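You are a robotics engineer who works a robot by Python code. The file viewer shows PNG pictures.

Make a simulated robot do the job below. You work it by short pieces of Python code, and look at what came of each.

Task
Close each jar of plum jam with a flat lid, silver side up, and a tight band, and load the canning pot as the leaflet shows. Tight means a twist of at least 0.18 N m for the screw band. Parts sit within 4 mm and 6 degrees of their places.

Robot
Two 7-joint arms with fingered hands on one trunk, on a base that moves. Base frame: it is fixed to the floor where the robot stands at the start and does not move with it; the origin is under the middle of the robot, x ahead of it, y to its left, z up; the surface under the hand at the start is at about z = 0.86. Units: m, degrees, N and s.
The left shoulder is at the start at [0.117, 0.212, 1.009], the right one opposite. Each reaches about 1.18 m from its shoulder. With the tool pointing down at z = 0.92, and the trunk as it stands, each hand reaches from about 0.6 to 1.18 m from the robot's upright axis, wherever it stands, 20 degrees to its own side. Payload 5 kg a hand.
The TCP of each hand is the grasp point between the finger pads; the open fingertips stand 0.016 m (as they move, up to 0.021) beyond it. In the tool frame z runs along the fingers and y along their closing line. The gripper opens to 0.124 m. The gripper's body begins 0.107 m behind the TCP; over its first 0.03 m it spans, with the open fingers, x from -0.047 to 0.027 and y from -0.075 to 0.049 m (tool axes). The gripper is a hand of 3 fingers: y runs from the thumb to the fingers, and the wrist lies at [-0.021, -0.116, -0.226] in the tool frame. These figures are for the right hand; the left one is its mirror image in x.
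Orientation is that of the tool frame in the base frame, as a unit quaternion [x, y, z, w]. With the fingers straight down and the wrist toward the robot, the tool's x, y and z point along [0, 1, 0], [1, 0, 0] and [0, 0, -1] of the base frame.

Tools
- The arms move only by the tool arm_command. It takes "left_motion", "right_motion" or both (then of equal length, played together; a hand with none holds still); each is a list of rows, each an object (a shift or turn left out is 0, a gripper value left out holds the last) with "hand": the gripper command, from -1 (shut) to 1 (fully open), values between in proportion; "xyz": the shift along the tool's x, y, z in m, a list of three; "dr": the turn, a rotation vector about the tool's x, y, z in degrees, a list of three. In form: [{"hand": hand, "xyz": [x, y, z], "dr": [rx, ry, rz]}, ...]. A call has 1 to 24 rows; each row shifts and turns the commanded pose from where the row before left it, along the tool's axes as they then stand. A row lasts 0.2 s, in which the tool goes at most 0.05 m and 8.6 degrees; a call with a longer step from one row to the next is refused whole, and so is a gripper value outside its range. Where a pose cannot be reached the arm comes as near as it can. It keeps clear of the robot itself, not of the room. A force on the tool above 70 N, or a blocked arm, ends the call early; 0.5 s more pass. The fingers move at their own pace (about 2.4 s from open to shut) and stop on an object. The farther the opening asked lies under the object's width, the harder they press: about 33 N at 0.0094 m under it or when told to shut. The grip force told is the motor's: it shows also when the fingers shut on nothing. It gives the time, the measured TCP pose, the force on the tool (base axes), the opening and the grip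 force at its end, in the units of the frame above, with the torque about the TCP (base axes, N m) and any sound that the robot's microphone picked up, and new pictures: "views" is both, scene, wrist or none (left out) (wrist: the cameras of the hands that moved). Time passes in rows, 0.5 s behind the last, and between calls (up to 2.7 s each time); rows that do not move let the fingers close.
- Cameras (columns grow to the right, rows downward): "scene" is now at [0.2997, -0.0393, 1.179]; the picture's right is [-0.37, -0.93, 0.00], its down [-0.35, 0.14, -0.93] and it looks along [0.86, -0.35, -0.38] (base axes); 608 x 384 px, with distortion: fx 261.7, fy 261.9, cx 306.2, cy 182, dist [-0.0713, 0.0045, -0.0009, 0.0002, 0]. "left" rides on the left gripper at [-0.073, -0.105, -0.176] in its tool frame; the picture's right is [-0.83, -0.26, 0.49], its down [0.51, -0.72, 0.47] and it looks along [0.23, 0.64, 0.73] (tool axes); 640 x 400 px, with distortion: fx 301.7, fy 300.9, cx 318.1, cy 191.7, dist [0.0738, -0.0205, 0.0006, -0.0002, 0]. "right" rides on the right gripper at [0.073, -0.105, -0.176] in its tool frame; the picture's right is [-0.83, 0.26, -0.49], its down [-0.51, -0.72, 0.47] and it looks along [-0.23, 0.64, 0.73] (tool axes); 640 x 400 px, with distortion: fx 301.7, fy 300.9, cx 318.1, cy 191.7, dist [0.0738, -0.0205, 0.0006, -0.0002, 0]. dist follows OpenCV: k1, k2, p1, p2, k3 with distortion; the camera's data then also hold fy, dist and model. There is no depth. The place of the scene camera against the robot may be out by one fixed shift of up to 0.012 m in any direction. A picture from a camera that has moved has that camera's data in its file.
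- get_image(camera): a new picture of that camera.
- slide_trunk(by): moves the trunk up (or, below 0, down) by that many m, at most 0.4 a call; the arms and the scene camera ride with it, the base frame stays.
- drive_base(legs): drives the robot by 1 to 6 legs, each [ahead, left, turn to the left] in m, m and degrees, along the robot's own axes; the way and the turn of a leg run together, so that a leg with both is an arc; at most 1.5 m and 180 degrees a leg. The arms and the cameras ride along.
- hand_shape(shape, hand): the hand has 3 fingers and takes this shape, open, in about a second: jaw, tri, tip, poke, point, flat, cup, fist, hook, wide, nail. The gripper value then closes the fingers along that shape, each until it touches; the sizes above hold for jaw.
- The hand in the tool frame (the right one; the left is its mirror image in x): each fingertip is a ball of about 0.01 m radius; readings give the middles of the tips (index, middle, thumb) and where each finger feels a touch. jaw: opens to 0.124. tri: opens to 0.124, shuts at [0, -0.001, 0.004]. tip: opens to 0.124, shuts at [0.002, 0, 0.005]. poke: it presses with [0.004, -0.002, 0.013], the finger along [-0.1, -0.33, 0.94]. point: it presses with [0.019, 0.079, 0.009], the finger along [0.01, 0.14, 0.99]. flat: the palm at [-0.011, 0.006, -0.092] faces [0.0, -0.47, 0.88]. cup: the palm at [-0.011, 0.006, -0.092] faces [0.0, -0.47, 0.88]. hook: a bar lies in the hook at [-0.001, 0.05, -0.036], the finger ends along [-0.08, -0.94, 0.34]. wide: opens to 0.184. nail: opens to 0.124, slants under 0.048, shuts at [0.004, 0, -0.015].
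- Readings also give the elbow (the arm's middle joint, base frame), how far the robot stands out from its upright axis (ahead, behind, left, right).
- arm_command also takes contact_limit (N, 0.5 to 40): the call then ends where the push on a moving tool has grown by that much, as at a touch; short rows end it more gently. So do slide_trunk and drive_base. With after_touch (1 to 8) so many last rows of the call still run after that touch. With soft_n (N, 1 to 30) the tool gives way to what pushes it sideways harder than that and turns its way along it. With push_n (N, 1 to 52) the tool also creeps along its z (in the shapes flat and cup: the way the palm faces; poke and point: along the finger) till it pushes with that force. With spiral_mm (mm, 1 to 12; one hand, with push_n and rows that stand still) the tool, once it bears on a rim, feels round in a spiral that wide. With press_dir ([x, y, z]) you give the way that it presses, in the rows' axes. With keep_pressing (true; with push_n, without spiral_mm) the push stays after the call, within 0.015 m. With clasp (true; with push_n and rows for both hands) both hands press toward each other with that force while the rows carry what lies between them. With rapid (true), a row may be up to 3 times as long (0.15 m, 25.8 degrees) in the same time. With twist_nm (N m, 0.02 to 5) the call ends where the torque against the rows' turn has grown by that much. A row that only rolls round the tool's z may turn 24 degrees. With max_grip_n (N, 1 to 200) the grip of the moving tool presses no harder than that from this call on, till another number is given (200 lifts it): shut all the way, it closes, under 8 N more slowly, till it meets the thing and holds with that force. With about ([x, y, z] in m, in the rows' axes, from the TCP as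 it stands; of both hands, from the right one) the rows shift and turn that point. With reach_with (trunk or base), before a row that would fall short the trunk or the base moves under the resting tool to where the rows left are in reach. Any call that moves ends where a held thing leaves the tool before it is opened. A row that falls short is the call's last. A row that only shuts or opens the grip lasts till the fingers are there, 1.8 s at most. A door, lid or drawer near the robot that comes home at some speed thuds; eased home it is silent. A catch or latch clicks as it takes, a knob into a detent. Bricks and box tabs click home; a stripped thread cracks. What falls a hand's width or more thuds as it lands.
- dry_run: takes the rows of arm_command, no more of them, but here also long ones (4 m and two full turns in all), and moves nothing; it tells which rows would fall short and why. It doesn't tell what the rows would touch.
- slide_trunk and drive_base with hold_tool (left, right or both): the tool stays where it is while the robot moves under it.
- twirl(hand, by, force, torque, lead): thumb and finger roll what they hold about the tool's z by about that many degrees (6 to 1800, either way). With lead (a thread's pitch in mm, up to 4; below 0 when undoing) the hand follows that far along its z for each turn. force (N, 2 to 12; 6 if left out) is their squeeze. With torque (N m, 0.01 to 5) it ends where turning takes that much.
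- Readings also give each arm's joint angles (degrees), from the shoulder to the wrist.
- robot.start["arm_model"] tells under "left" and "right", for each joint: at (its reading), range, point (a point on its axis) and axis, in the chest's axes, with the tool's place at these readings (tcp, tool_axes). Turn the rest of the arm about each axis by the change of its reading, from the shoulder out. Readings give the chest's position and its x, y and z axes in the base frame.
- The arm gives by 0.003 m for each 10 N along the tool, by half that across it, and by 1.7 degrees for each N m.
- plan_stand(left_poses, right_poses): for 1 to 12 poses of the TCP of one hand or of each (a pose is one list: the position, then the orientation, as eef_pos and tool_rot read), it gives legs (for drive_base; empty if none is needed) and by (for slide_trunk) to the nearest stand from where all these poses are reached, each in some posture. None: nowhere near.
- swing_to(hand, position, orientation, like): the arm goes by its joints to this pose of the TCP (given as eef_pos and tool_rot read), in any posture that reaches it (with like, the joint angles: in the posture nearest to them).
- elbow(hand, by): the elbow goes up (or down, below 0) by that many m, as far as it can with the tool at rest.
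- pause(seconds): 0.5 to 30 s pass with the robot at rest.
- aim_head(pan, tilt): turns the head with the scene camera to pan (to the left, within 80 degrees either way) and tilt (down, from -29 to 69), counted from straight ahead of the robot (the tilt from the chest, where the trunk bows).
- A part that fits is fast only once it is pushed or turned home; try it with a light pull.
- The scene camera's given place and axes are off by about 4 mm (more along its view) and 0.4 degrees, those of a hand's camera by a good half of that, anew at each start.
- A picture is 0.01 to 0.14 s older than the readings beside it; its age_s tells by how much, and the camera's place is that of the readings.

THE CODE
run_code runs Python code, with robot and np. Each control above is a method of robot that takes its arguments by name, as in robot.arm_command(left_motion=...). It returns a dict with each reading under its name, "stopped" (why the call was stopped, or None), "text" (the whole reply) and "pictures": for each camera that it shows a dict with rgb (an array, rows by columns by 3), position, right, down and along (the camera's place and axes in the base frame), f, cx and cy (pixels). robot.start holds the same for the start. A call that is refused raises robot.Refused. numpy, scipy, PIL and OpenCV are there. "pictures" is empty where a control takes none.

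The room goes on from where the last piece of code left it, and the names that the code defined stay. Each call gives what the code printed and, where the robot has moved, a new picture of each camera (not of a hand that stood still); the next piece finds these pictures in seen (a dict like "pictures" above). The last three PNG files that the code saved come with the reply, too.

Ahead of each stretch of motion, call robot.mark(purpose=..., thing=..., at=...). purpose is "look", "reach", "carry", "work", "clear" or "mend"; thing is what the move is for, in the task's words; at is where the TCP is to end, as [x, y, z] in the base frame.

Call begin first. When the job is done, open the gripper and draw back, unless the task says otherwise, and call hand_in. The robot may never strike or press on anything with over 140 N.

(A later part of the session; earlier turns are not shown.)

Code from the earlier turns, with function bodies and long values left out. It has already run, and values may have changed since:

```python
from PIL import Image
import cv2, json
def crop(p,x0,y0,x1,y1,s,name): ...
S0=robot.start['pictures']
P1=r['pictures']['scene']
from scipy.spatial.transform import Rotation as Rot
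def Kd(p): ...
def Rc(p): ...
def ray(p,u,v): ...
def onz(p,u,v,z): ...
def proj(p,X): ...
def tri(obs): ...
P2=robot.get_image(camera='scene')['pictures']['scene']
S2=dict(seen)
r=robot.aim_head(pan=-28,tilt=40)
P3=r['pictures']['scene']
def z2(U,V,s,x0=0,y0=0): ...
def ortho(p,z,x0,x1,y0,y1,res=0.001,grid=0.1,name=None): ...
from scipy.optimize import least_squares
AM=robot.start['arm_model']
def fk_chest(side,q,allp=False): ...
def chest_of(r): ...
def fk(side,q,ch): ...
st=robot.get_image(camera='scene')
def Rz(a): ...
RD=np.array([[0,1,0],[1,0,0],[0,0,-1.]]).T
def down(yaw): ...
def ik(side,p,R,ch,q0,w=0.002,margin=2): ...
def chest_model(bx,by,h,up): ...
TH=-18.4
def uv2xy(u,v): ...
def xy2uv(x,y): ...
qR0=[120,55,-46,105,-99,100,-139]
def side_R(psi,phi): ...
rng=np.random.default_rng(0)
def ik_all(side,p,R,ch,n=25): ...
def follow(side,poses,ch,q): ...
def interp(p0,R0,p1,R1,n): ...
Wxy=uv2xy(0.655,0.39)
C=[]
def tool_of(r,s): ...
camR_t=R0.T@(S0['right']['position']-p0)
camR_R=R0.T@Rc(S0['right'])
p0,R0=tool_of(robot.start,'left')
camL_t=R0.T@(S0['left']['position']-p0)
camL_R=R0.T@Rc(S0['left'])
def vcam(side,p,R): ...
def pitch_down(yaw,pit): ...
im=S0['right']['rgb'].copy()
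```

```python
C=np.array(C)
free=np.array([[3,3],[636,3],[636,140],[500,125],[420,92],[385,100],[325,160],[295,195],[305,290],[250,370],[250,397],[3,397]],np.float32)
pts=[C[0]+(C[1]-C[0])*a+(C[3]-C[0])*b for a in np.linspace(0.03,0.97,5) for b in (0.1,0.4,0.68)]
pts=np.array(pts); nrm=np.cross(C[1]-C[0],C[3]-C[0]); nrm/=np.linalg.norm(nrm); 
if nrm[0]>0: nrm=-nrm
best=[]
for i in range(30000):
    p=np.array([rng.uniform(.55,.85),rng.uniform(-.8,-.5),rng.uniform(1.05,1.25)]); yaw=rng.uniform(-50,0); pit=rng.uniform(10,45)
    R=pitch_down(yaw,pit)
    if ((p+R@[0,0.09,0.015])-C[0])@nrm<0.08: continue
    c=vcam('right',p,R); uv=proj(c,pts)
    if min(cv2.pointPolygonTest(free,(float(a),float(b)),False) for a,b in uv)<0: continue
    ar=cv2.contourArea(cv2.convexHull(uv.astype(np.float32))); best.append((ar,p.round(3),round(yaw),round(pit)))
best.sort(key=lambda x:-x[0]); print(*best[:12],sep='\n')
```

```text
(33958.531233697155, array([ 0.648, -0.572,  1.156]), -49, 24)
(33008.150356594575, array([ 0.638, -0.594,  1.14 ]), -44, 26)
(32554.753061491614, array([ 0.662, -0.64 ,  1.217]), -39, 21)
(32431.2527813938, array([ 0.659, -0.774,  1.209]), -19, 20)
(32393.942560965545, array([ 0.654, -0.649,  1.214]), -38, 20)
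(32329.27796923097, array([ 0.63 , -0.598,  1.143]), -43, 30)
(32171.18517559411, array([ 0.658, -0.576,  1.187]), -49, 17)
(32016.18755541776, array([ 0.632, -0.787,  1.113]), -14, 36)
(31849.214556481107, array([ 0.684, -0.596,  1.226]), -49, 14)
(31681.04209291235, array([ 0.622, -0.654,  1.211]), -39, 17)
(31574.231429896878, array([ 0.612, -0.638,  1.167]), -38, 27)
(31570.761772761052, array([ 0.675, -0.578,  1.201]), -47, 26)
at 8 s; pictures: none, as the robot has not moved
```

```python
from scipy.spatial.transform import Slerp
LAST=dict(r)
def upd(r):
    global LAST
    if 'right_eef_pos' in r or 'left_eef_pos' in r: LAST={**LAST,**r}
    return r
def cur(s): return tool_of(LAST,s)
def brief(r,sides=('right',)):
    print('t',r.get('clock'),'stopped:',r.get('stopped'))
    for s in sides:
        p,R=tool_of(r,s); yaw=np.degrees(np.arctan2(R[1,1],R[0,1])); tilt=np.degrees(np.arccos(np.clip(-R[2,2],-1,1)))
        print(' ',s,p,'yaw %.1f tilt %.1f'%(yaw,tilt),'F',r[s+'_wrist_force'],'T',r[s+'_wrist_torque'],'w',r[s+'_gripper_width'],'gf',r[s+'_gripper_force'])
        print('     tips',r[s+'_fingertips'],'q',r[s+'_joint angles'],'elb',r[s+'_elbow'])
    known=('clock','trunk','robot x','stands out','chest','head pan')
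    for ln in r['text'].split('\n'):
        k=ln.split(':')[0]
        if k.startswith(known): continue
        if any(k==sd+'_'+t for sd in('left','right') for t in('eef_pos','tool_rot','wrist_force','wrist_torque','gripper_width','gripper_force','shape','fingertips','joint angles','elbow')): continue
        print('  |',ln)
def path(p0,R0,wps,v=0.045,w=8.0,n=None,blend=0.04,ease=True):
    """wps: list of (p,R); rounded corners, eased ends. returns list of poses"""
    P=[np.array(p0,float)]+[np.array(a[0],float) for a in wps]; Rs=[R0]+[a[1] for a in wps]
    dp=[];dR=[]
    for i in range(len(P)-1):
        rv=Rot.from_matrix(Rs[i].T@Rs[i+1]).as_rotvec()
        L=max(np.linalg.norm(P[i+1]-P[i])/v,np.degrees(np.linalg.norm(rv))/w,1e-3); m=max(int(L*20),2)
        for t in np.arange(m)/m: dp.append(P[i]+(P[i+1]-P[i])*t); dR.append(Rs[i]@Rot.from_rotvec(rv*t).as_matrix())
    dp.append(P[-1]); dR.append(Rs[-1]); dp=np.array(dp); dR=np.array(dR); N=len(dp)
    if len(wps)>1 and blend>0:
        k=int(blend/v*20); sp=dp.copy(); sR=dR.copy()
        for i in range(N):
            kk=min(k,i,N-1-i)
            if kk>0:
                sp[i]=dp[i-kk:i+kk+1].mean(0); u,s,vt=np.linalg.svd(dR[i-kk:i+kk+1].mean(0)); sR[i]=u@vt
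        dp,dR=sp,sR
    rot=Rot.from_matrix(dR)
    seg=np.maximum(np.linalg.norm(np.diff(dp,axis=0),axis=1)/v,np.degrees((rot[:-1].inv()*rot[1:]).magnitude())/w)+1e-9
    s=np.r_[0,np.cumsum(seg)]; L=s[-1]
    nn=n or (int(np.ceil(L+1.0)) if (ease and L>1.5) else max(1,int(np.ceil(L-1e-6))))
    wt=np.ones(nn)
    if ease and nn>=3 and nn-1>=L-1e-6: wt[0]=wt[-1]=0.5
    ts=np.cumsum(wt)/wt.sum()*L; ts[-1]=L; sl=Slerp(s,rot)
    return [(np.array([np.interp(t,s,dp[:,j]) for j in range(3)]),sl(min(t,L)).as_matrix()) for t in ts]
def rows_of(p0,R0,poses,hand=None):
    rows=[];p,R=np.array(p0,float),R0
    for i,(pn,Rn) in enumerate(poses):
        row={'xyz':(R.T@(pn-p)).tolist(),'dr':np.degrees(Rot.from_matrix(R.T@Rn).as_rotvec()).tolist()}
        h=hand.get(i if i in hand else i-len(poses)) if isinstance(hand,dict) else (hand if i==0 else None)
        if h is not None: row['hand']=float(h)
        rows.append(row); p,R=pn,Rn
    return rows
def go(side,wps,hand=None,v=0.045,w=8.0,blend=0.04,dry=False,tail=0,ease=True,**kw):
    p0,R0=cur(side); poses=path(p0,R0,wps,v,w,blend=blend,ease=ease); rows=rows_of(p0,R0,poses,hand)+[{'xyz':[0,0,0]}]*tail
    if dry:
        print(len(rows),'rows'); d=robot.dry_run(**{side+'_motion':rows[:24]}); print(d['text']); return d
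    while rows:
        r=upd(robot.arm_command(**{side+'_motion':rows[:24]},**kw)); rows=rows[24:]
        if r['stopped']: print('STOPPED',r['stopped']); break
    return r
def pic(c): return robot.get_image(camera=c)['pictures'][c]
def hv(w): return float(np.clip(w/0.124*2-1,-1,1))
robot.mark(purpose="reach", thing="rack (trunk to working height)", at=[0.601,-0.343,1.344])
r=upd(robot.slide_trunk(by=-0.15)); brief(r,('right','left')); print(r['chest position'],r['chest axes'])
S3={c:pic(c) for c in('scene','left','right')}
robot.mark(purpose="look", thing="leaflet, on the way to the rack", at=[0.635,-0.61,1.15])
r=go('right',[((0.635,-0.61,1.15),pitch_down(-42,26))]); brief(r)
S4={c:pic(c) for c in('scene','right')}
crop(S4['right'],0,0,420,300,3.6,'a.png')
```

```text
t 9.9 stopped: None
  right [ 0.5994 -0.3431  1.3446] yaw 0.0 tilt 0.4 F [-0.1, 0.1, -0.4] T [0.01, -0.01, -0.02] w 0.1236 gf 0.0
     tips [[0.0094, 0.0717, 0.0041], [-0.0163, 0.0725, 0.0047], [0.0001, -0.0717, 0.002]] q [133.4, 59.5, -44.4, 109.0, -96.0, 115.2, -137.2] elb [0.3397, -0.61, 1.2281]
  left [0.7745 0.1563 1.3098] yaw -0.2 tilt 0.0 F [-0.4, 0.3, -0.7] T [-0.01, -0.02, -0.01] w 0.1233 gf 0.0
     tips [[-0.0088, 0.0707, 0.0036], [0.0156, 0.0701, 0.0049], [-0.0004, -0.0716, 0.0021]] q [137.3, 37.7, -62.5, 92.6, -107.4, 103.5, -131.5] elb [0.4638, 0.4816, 1.2711]
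[0.0692, -0.0011, 1.1664] [[0.8425, -0.0001, -0.5387], [0.0, 1.0, -0.0001], [0.5387, 0.0001, 0.8425]]
t 12.2 stopped: None
  right [ 0.6362 -0.6081  1.1488] yaw -41.9 tilt 25.3 F [0.1, 0.3, -0.4] T [-0.02, 0.0, 0.0] w 0.1237 gf 0.1
     tips [[0.0094, 0.0717, 0.0041], [-0.0163, 0.0725, 0.0047], [0.0001, -0.0717, 0.002]] q [114.4, 92.7, -62.2, 124.0, -137.7, 84.6, -111.1] elb [0.0975, -0.6905, 1.1711]
  | right joints allow a turn about the tool's z of: [40.0, -50.0]
at 12 s; pictures: scene, right, left, a.png
```

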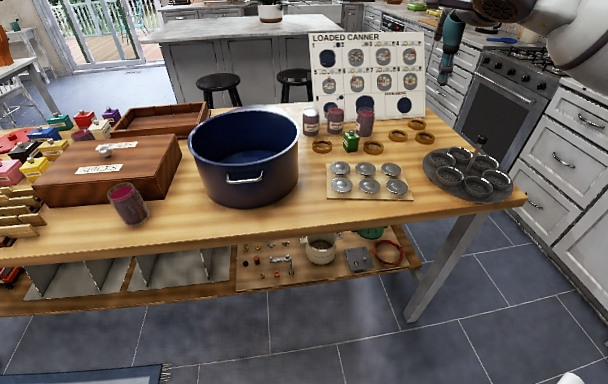

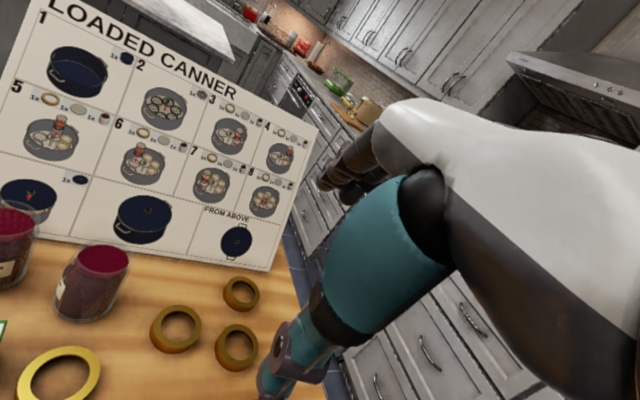

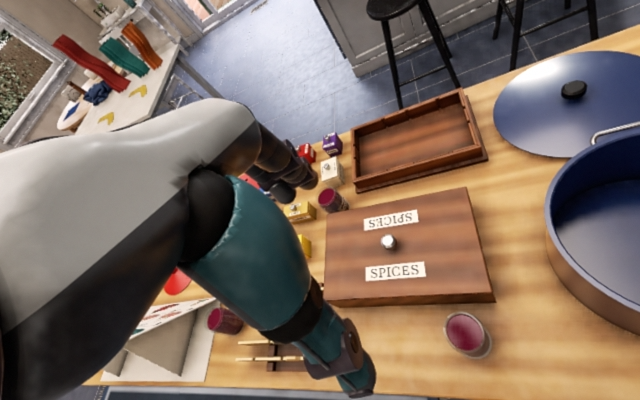

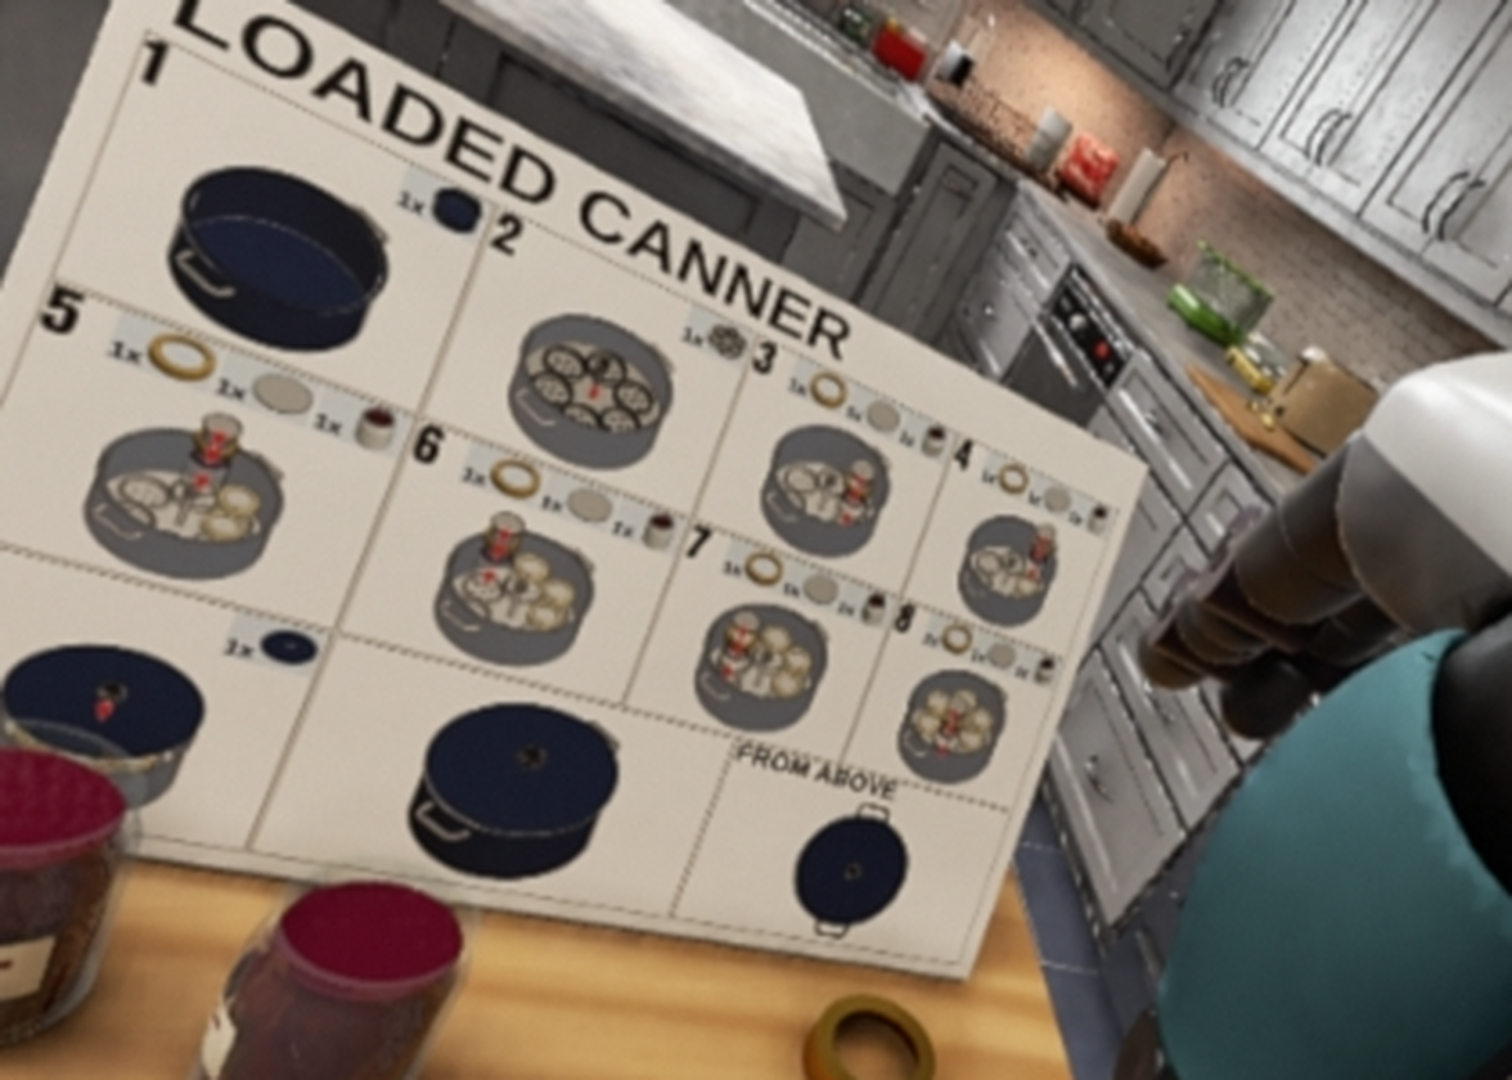

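```python
def avgpic(c,n=6):
    ps=[pic(c) for i in range(n)]; p=dict(ps[-1]); p['rgb']=np.mean([a['rgb'].astype(float) for a in ps],0).round().astype(np.uint8); p['f32']=np.mean([a['rgb'].astype(np.float32) for a in ps],0); return p
L=avgpic('right',8); S4['right']=L
K,d=Kd(L)
src=np.array([z2(146,33,3.6),z2(1122,487,3.6),z2(962,962,3.6),z2(250,848,3.6),z2(492,205,3.6),z2(417,412,3.6),z2(341,632,3.6),z2(55,280,3.6),z2(755,337,3.6),z2(622,705,3.6),z2(1010,810,3.6)])
dst=np.array([(0,0),(4,0),(4,3),(1,3),(1,0),(1,1),(1,2),(0,1),(2,0),(2,2),(4,2)],float)*[400,340]
n=cv2.undistortPoints(src.reshape(-1,1,2),K,d).reshape(-1,2)
H,_=cv2.findHomography(dst,n); print(np.abs(cv2.perspectiveTransform(dst.reshape(-1,1,2),H).reshape(-1,2)-n).max()*300)
def rect(x0,y0,x1,y1,s):
    X,Y=np.meshgrid(np.arange(x0,x1,1/s),np.arange(y0,y1,1/s)); nn=cv2.perspectiveTransform(np.stack([X,Y],-1).reshape(-1,1,2),H).reshape(-1,2)
    x,y=nn.T; r2=x*x+y*y; f=1+d[0]*r2+d[1]*r2*r2
    u=K[0,0]*x*f+K[0,2]; v=K[1,1]*y*f+K[1,2]
    im=L['f32']; im=im+1.2*(im-cv2.GaussianBlur(im,(0,0),1.0))
    return np.clip(cv2.remap(im,u.reshape(X.shape).astype(np.float32),v.reshape(X.shape).astype(np.float32),cv2.INTER_LANCZOS4)*1.15,0,255).astype(np.uint8)
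Image.fromarray(rect(0,0,1600,1020,0.95)).save('a.png')
Image.fromarray(rect(0,0,800,680,1.7)).save('b.png')
```

```text
3.4756053721608007
at 12 s; pictures: a.png, b.png
```

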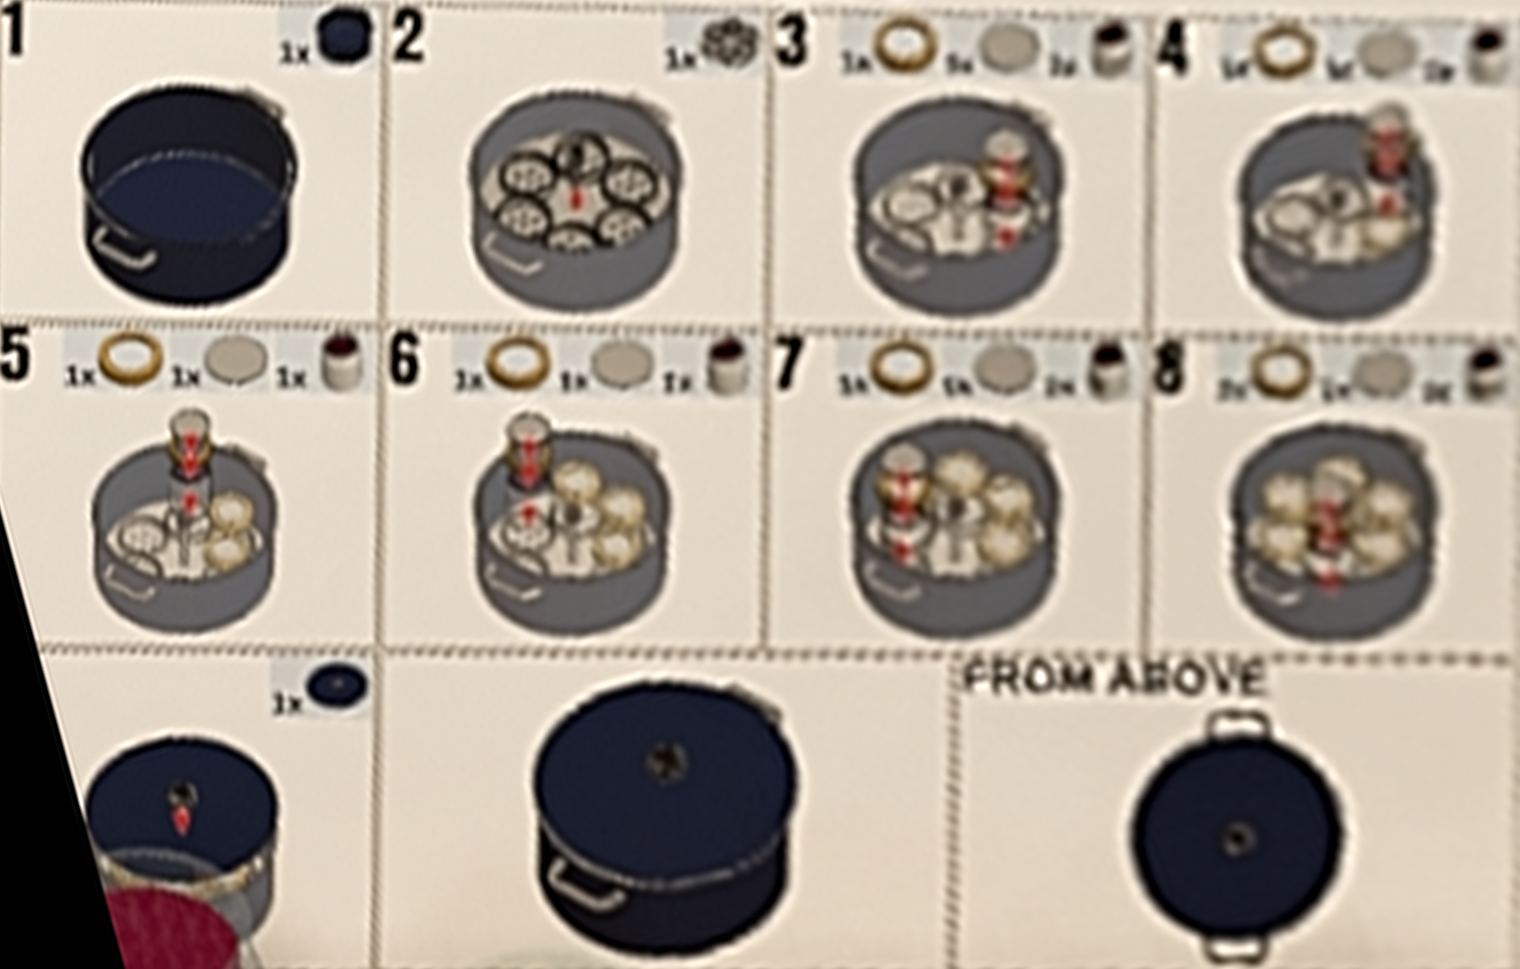

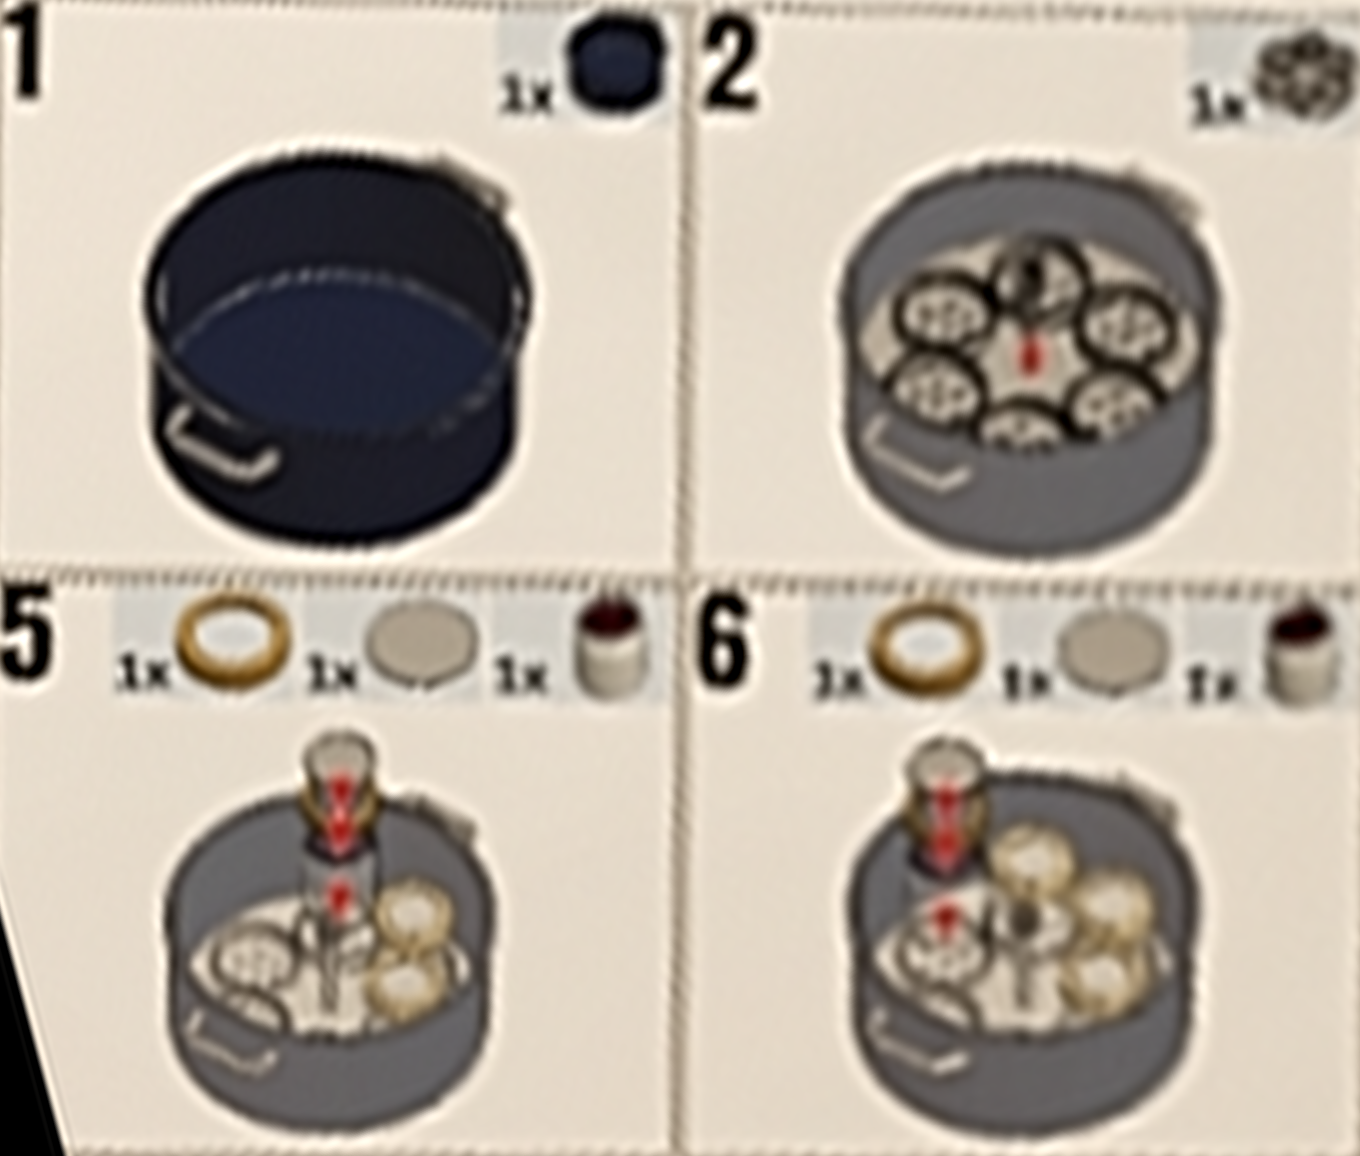

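```python
R=down(-55); p=np.array([0.50,-0.69,1.09])+R@[-0.045,-0.045,0]
print(p,proj(vcam('right',p,R),[[0.50,-0.69,0.865],[0.5,-0.69,0.98]]))
robot.mark(purpose="reach", thing="rack", at=p.tolist())
r=go('right',[(p,R)],hand=hv(0.07)); brief(r)
S5={c:avgpic(c,3) for c in('scene','right')}
crop(S5['right'],0,100,340,400,4,'a.png')
```

```text
[ 0.43732722 -0.6789491   1.09      ] [[213.37061484 264.57940538]
 [241.03202747 231.02140551]]
t 13.8 stopped: None
  right [ 0.4369 -0.6795  1.0868] yaw -55.1 tilt 0.5 F [-0.1, -0.6, 0.2] T [-0.02, -0.02, 0.0] w 0.0664 gf 0.1
     tips [[0.0081, 0.0435, 0.0043], [-0.0152, 0.043, 0.0048], [0.0, -0.0419, 0.0044]] q [117.6, 112.9, -65.0, 124.7, -111.0, 90.1, -115.5] elb [-0.0676, -0.6654, 1.1857]
  | right joints allow a turn about the tool's z of: [40.0, -40.0]
at 14 s; pictures: scene, right, a.png
```

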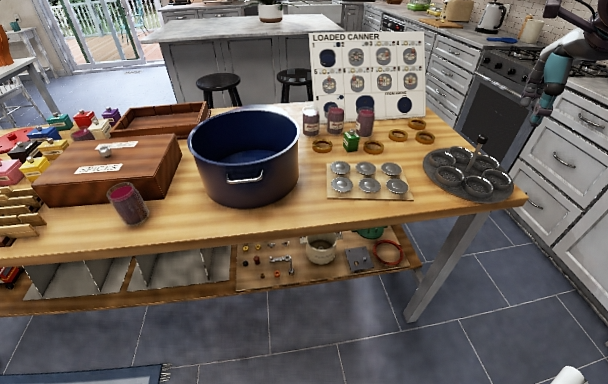

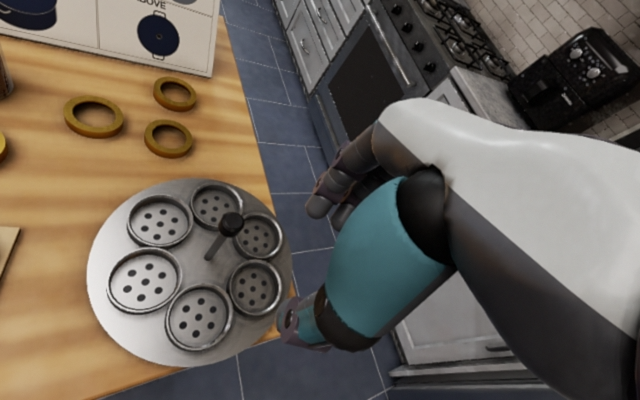

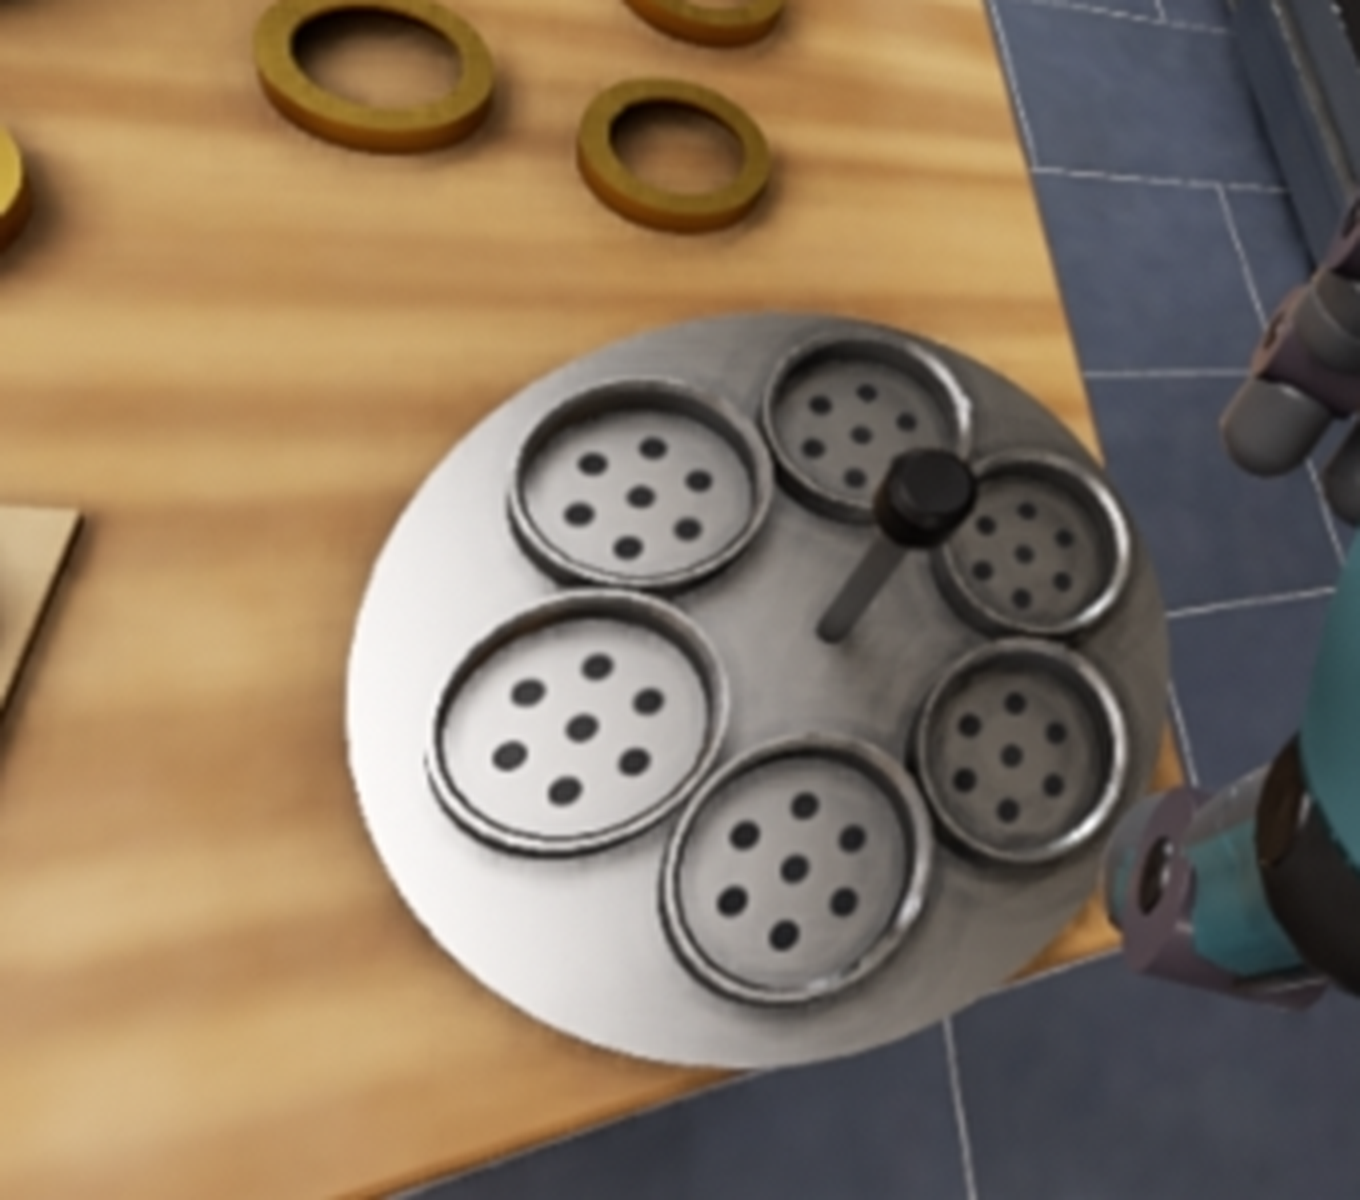

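```python
from scipy.ndimage import map_coordinates
def fproj(p,X):
    Xc=(X-np.array(p['position']))@Rc(p); K,d=Kd(p); x=Xc[...,0]/Xc[...,2]; y=Xc[...,1]/Xc[...,2]; r2=x*x+y*y; f=1+d[0]*r2+d[1]*r2*r2
    return np.stack([K[0,0]*(x*f+2*d[2]*x*y+d[3]*(r2+2*x*x))+K[0,2],K[1,1]*(y*f+d[2]*(r2+2*y*y)+2*d[3]*x*y)+K[1,2]],-1)
def nrays(p,uv):
    K,d=Kd(p); n=cv2.undistortPointsIter(np.asarray(uv,float).reshape(-1,1,2),K,d,None,None,(3,50,1e-9)).reshape(-1,2); return np.c_[n,np.ones(len(n))]
def onzs(p,uv,z):
    w=nrays(p,uv)@Rc(p).T; o=np.array(p['position']); return o+w*((z-o[2])/w[:,2])[:,None]
def circ(c,r,a): return np.stack([c[0]+r*np.cos(a),c[1]+r*np.sin(a),np.full(len(a),c[2])],1)
def samp(im,uv,order=1):
    return np.stack([map_coordinates(im[...,k],[uv[...,1],uv[...,0]],order=order,mode='nearest') for k in range(im.shape[2])],-1)
def fim(p): return p['f32'] if 'f32' in p else p['rgb'].astype(np.float32)
def cnorm(p,c,r,a):
    uv=fproj(p,circ(c,r,a)); t=fproj(p,circ(c,r,a+0.01))-fproj(p,circ(c,r,a-0.01)); n=np.stack([t[:,1],-t[:,0]],1); n/=np.linalg.norm(n,axis=1)[:,None]
    o=fproj(p,circ(c,r*1.02,a))-uv; n*=np.sign((n*o).sum(1))[:,None]; return uv,n
def hough(p,c,r,rad=0.02,step=0.001,arc=(0,360),wgt=None):
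    a=np.radians(np.linspace(*arc,60,endpoint=False)); im=cv2.GaussianBlur(fim(p),(0,0),0.7); uv,n=cnorm(p,c,r,a)
    g=np.arange(-rad,rad+1e-9,step); D=np.stack(np.meshgrid(g,g,[0]),-1).reshape(-1,3)
    U=fproj(p,circ(c,r,a)[None]+D[:,None]); df=samp(im,U+0.8*n)-samp(im,U-0.8*n)
    s=np.sqrt(np.linalg.norm(df,axis=-1)).mean(1) if wgt is None else (lambda x:np.sign(x)*np.sqrt(np.abs(x)))(df@np.array(wgt,float)).mean(1)
    return np.array(c)+D[s.argmax()]
def edges(p,c,r,sr=2.0,arc=(0,360),N=90,wgt=None,thr=6):
    a=np.radians(np.linspace(*arc,N,endpoint=False)); uv,n=cnorm(p,c,r,a); im=cv2.GaussianBlur(fim(p),(0,0),0.5); t=np.arange(-sr,sr+1e-6,0.125)
    U=uv[:,None]+t[None,:,None]*n[:,None]; df=samp(im,U+0.6*n[:,None],3)-samp(im,U-0.6*n[:,None],3)
    g=np.linalg.norm(df,axis=-1) if wgt is None else df@np.array(wgt,float)
    k=g.argmax(1); H_,W_=im.shape[:2]
    ok=(k>0)&(k<len(t)-1)&(g.max(1)>thr)&(uv[:,0]>3)&(uv[:,0]<W_-4)&(uv[:,1]>3)&(uv[:,1]<H_-4)
    return (uv+t[k][:,None]*n)[ok]
def fitc(p,c,r,fixr=False,iters=3,sr=2.5,**kw):
    c=np.array(c,float)
    for it in range(iters):
        e=edges(p,c,r,sr=sr if it==0 else min(sr,1.75),**kw); X=onzs(p,e,c[2])[:,:2]
        f=lambda x:(np.linalg.norm(X-x[:2],axis=1)-(r if fixr else x[2]))*1000
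        s=least_squares(f,[c[0],c[1],r],loss='cauchy',f_scale=0.4,x_scale=1e-3); c[:2]=s.x[:2]; r=r if fixr else s.x[2]
    res=f(s.x); keep=np.abs(res)<max(3*np.median(np.abs(res)),0.5)
    return c,r,e[keep],float(np.median(np.abs(res)))
def overlay(p,circles=(),pts=(),box=None,s=4,name=None,pad=25,gain=1.0,polys=()):
    a=np.linspace(0,2*np.pi,73); cs=[fproj(p,circ(c,r,a)) for c,r in circles]+[fproj(p,np.array(q,float)) for q in polys]
    if box is None:
        A=np.concatenate(cs); box=(int(A[:,0].min()-pad),int(A[:,1].min()-pad),int(A[:,0].max()+pad),int(A[:,1].max()+pad))
    x0,y0,x1,y1=box
    im=np.array(Image.fromarray(np.clip(fim(p)*gain,0,255).astype(np.uint8)).crop(box).resize((int((x1-x0)*s),int((y1-y0)*s)),Image.LANCZOS))
    cols=[(0,255,0),(0,255,255),(255,0,255),(255,255,0),(255,60,60),(60,120,255)]
    for i,q in enumerate(cs):
        Q=(q-[x0,y0]+0.5)*s-0.5
        if i<len(circles):
            for u in Q: cv2.circle(im,(int(round(u[0])),int(round(u[1]))),1,cols[i%6],-1)
        else: cv2.polylines(im,[Q.round().astype(np.int32)],False,cols[i%6],1)
    for q in pts:
        u=(np.array(q)-[x0,y0]+0.5)*s-0.5; cv2.circle(im,(int(round(u[0])),int(round(u[1]))),1,(255,0,0),-1)
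    if name: Image.fromarray(im).save(name)
    return im
def montage(ims,name,cols=4,cell=360):
    rows=(len(ims)+cols-1)//cols; M=np.zeros((rows*cell,cols*cell,3),np.uint8)
    for i,im in enumerate(ims):
        k=cell/max(im.shape[:2]); t=cv2.resize(im,(int(im.shape[1]*k),int(im.shape[0]*k)),interpolation=cv2.INTER_AREA if k<1 else cv2.INTER_CUBIC)
        M[i//cols*cell:i//cols*cell+t.shape[0],i%cols*cell:i%cols*cell+t.shape[1]]=t
    Image.fromarray(M).save(name)
p=S5['right']
holes=[(640,496),(861,435),(1024,554),(1011,756),(794,869),(581,728)]
hx=np.array([onz(p,*z2(a,b,4,0,100),0.864) for a,b in holes]); cen=hx.mean(0); print(cen,np.linalg.norm(hx-cen,axis=1),np.degrees(np.arctan2(*(hx-cen)[:,1::-1].T)))
c,r_,e,m=fitc(p,[cen[0],cen[1],0.863],0.12,sr=5); print('rack',c,r_,len(e),m)
for z in (0.96,0.97,0.98,0.99): print(z,onz(p,*z2(932,489,4,0,100),z))
overlay(p,[(c,r_)]+[((h[0],h[1],0.878),0.033) for h in hx],e,name='a.png',s=5,pad=10)
im=[ortho(q,0.874,0.5,1.05,-0.9,-0.25,0.001,0.05) for q in (S0['right'],S2['right'],S3['right'],S4['right'],S5['right'],S5['scene'])]
montage(im,'b.png',3,520)
```

```text
[ 0.51535644 -0.68939105  0.864     ] [0.07214985 0.07161911 0.07167593 0.07186706 0.07176234 0.07173161] [  25.4468143   -34.48153725  -94.49379348 -154.42991434  145.64227612
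   85.60281301]
rack [ 0.51523045 -0.68944722  0.863     ] 0.12039214149240507 73 0.20039866671723444
0.96 [ 0.51949678 -0.69673741  0.96      ]
0.97 [ 0.51675068 -0.69194437  0.97      ]
0.98 [ 0.51400459 -0.68715132  0.98      ]
0.99 [ 0.5112585  -0.68235828  0.99      ]
at 14 s; pictures: a.png, b.png
```

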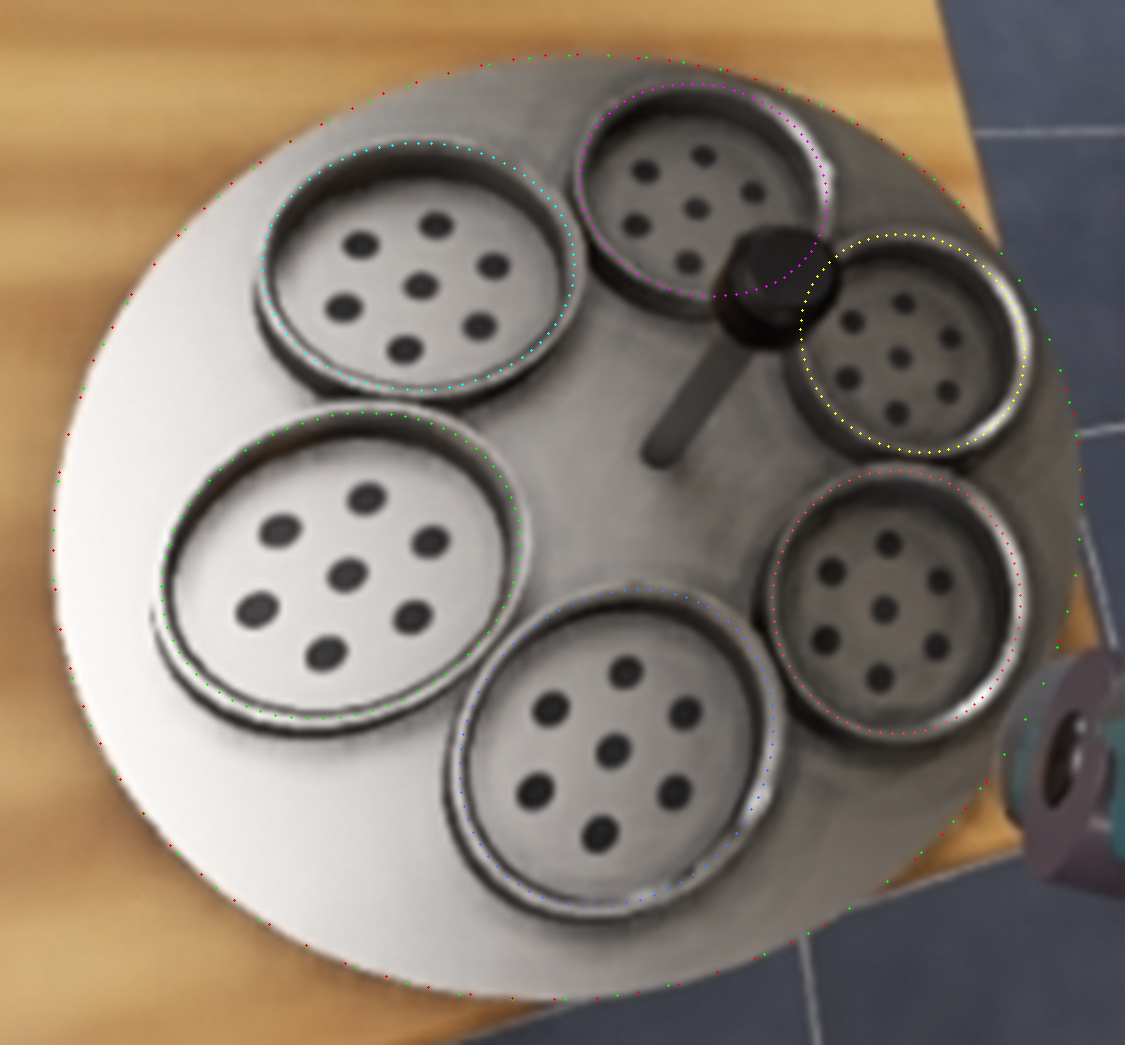

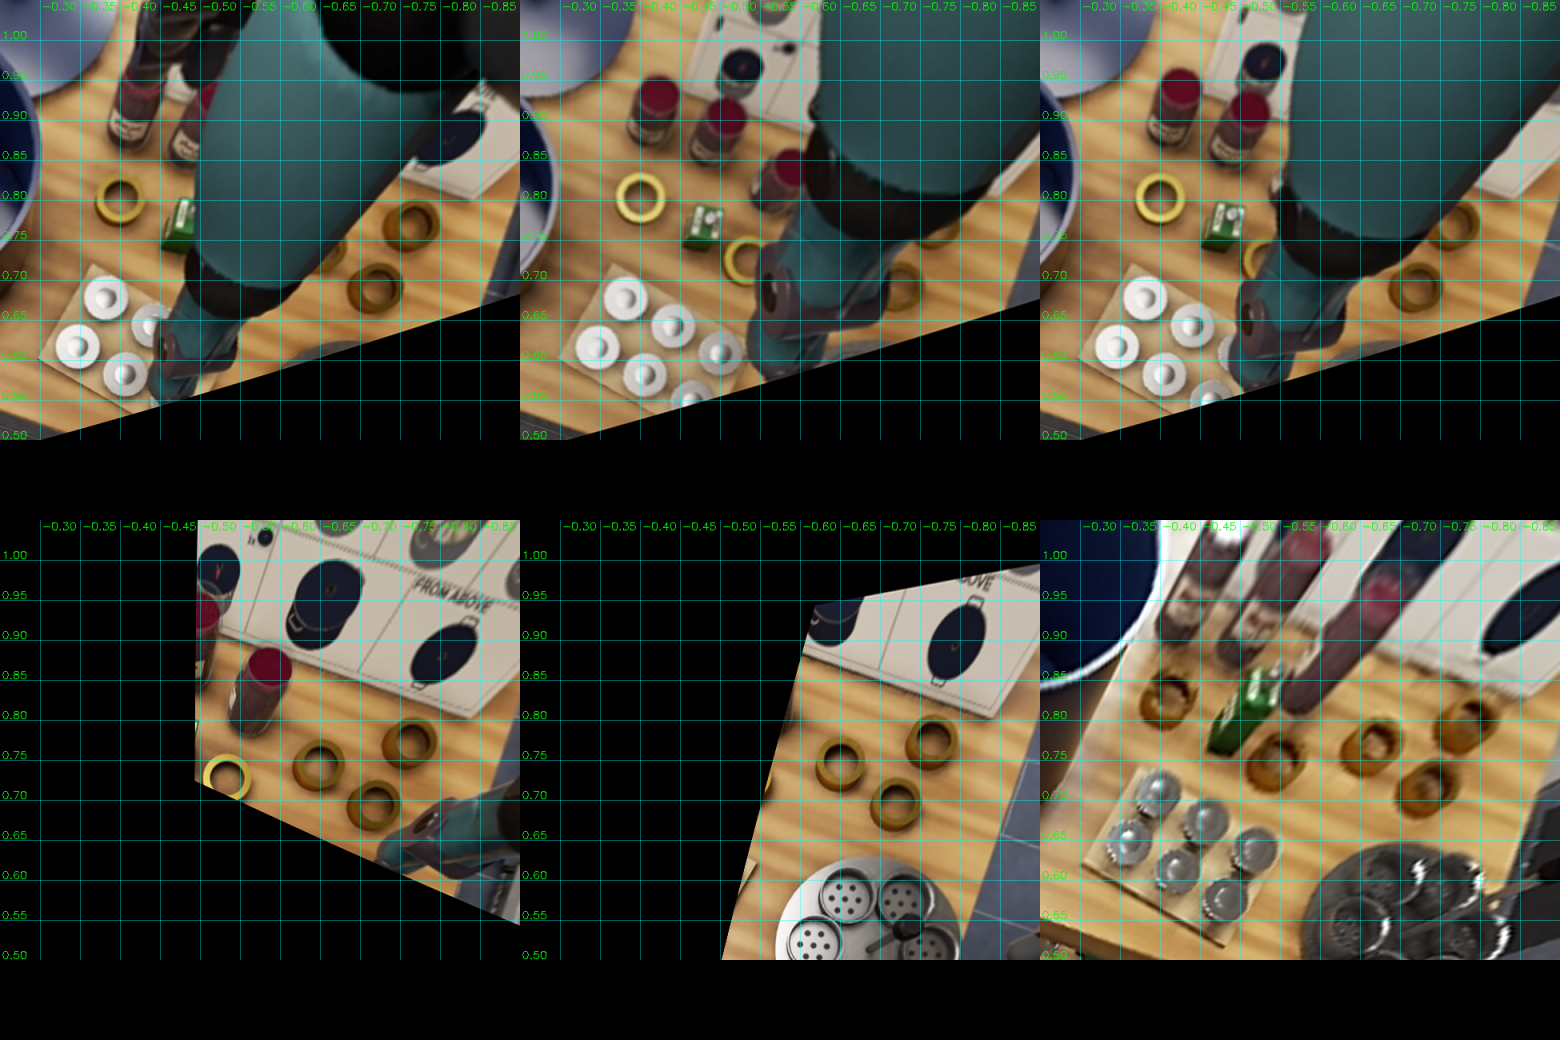

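```python
V={'R0':S0['right'],'R2':S2['right'],'R3':S3['right'],'R4':S4['right'],'R5':S5['right'],'L0':S0['left'],'L2':S2['left'],'L3':S3['left'],'C0':S0['scene'],'C1':P1,'C2':P2,'C3':P3,'C5':S5['scene']}
# pot rim first guess from clicks on the outer rim
def circle_from(p,pts,z):
    X=onzs(p,pts,z)[:,:2]; A=np.c_[2*X,np.ones(len(X))]; s=np.linalg.lstsq(A,(X**2).sum(1),rcond=None)[0]; return np.r_[s[:2],z],np.sqrt(s[2]+s[:2]@s[:2])
a=[z2(*q,2.4) for q in [(105,300),(200,175),(330,155),(520,215),(632,380),(560,500),(400,535),(200,470)]]
b=[z2(*q,3) for q in [(206,690),(300,548),(440,512),(600,575),(650,680),(570,810),(410,861),(260,815)]]
for z in (0.96,0.98,0.99,1.0,1.02): print(circle_from(V['R0'],a,z),circle_from(V['R2'],b,z))
montage([ortho(V[k],0.99,0.58,0.98,-0.36,0.04,0.0008,0.05) for k in ('R0','R2','R3','L0','L2','L3','C0','C3','C5')],'a.png',3,500)
```

```text
(array([ 0.79792012, -0.15376695,  0.96      ]), np.float64(0.14201344985598507)) (array([ 0.78349318, -0.15731245,  0.96      ]), np.float64(0.13543337409167586))
(array([ 0.78318769, -0.15947168,  0.98      ]), np.float64(0.13507919937473628)) (array([ 0.77549338, -0.16051944,  0.98      ]), np.float64(0.13161296861659555))
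(array([ 0.77582148, -0.16232405,  0.99      ]), np.float64(0.13161207413411397)) (array([ 0.77149347, -0.16212293,  0.99      ]), np.float64(0.12970276587905208))
(array([ 0.76845527, -0.16517642,  1.        ]), np.float64(0.1281449488934862)) (array([ 0.76749357, -0.16372642,  1.        ]), np.float64(0.12779256314151233))
(array([ 0.75372284, -0.17088116,  1.02      ]), np.float64(0.12121069841223782)) (array([ 0.75949376, -0.1669334 ,  1.02      ]), np.float64(0.12397215766642775))
at 14 s; pictures: a.png
```

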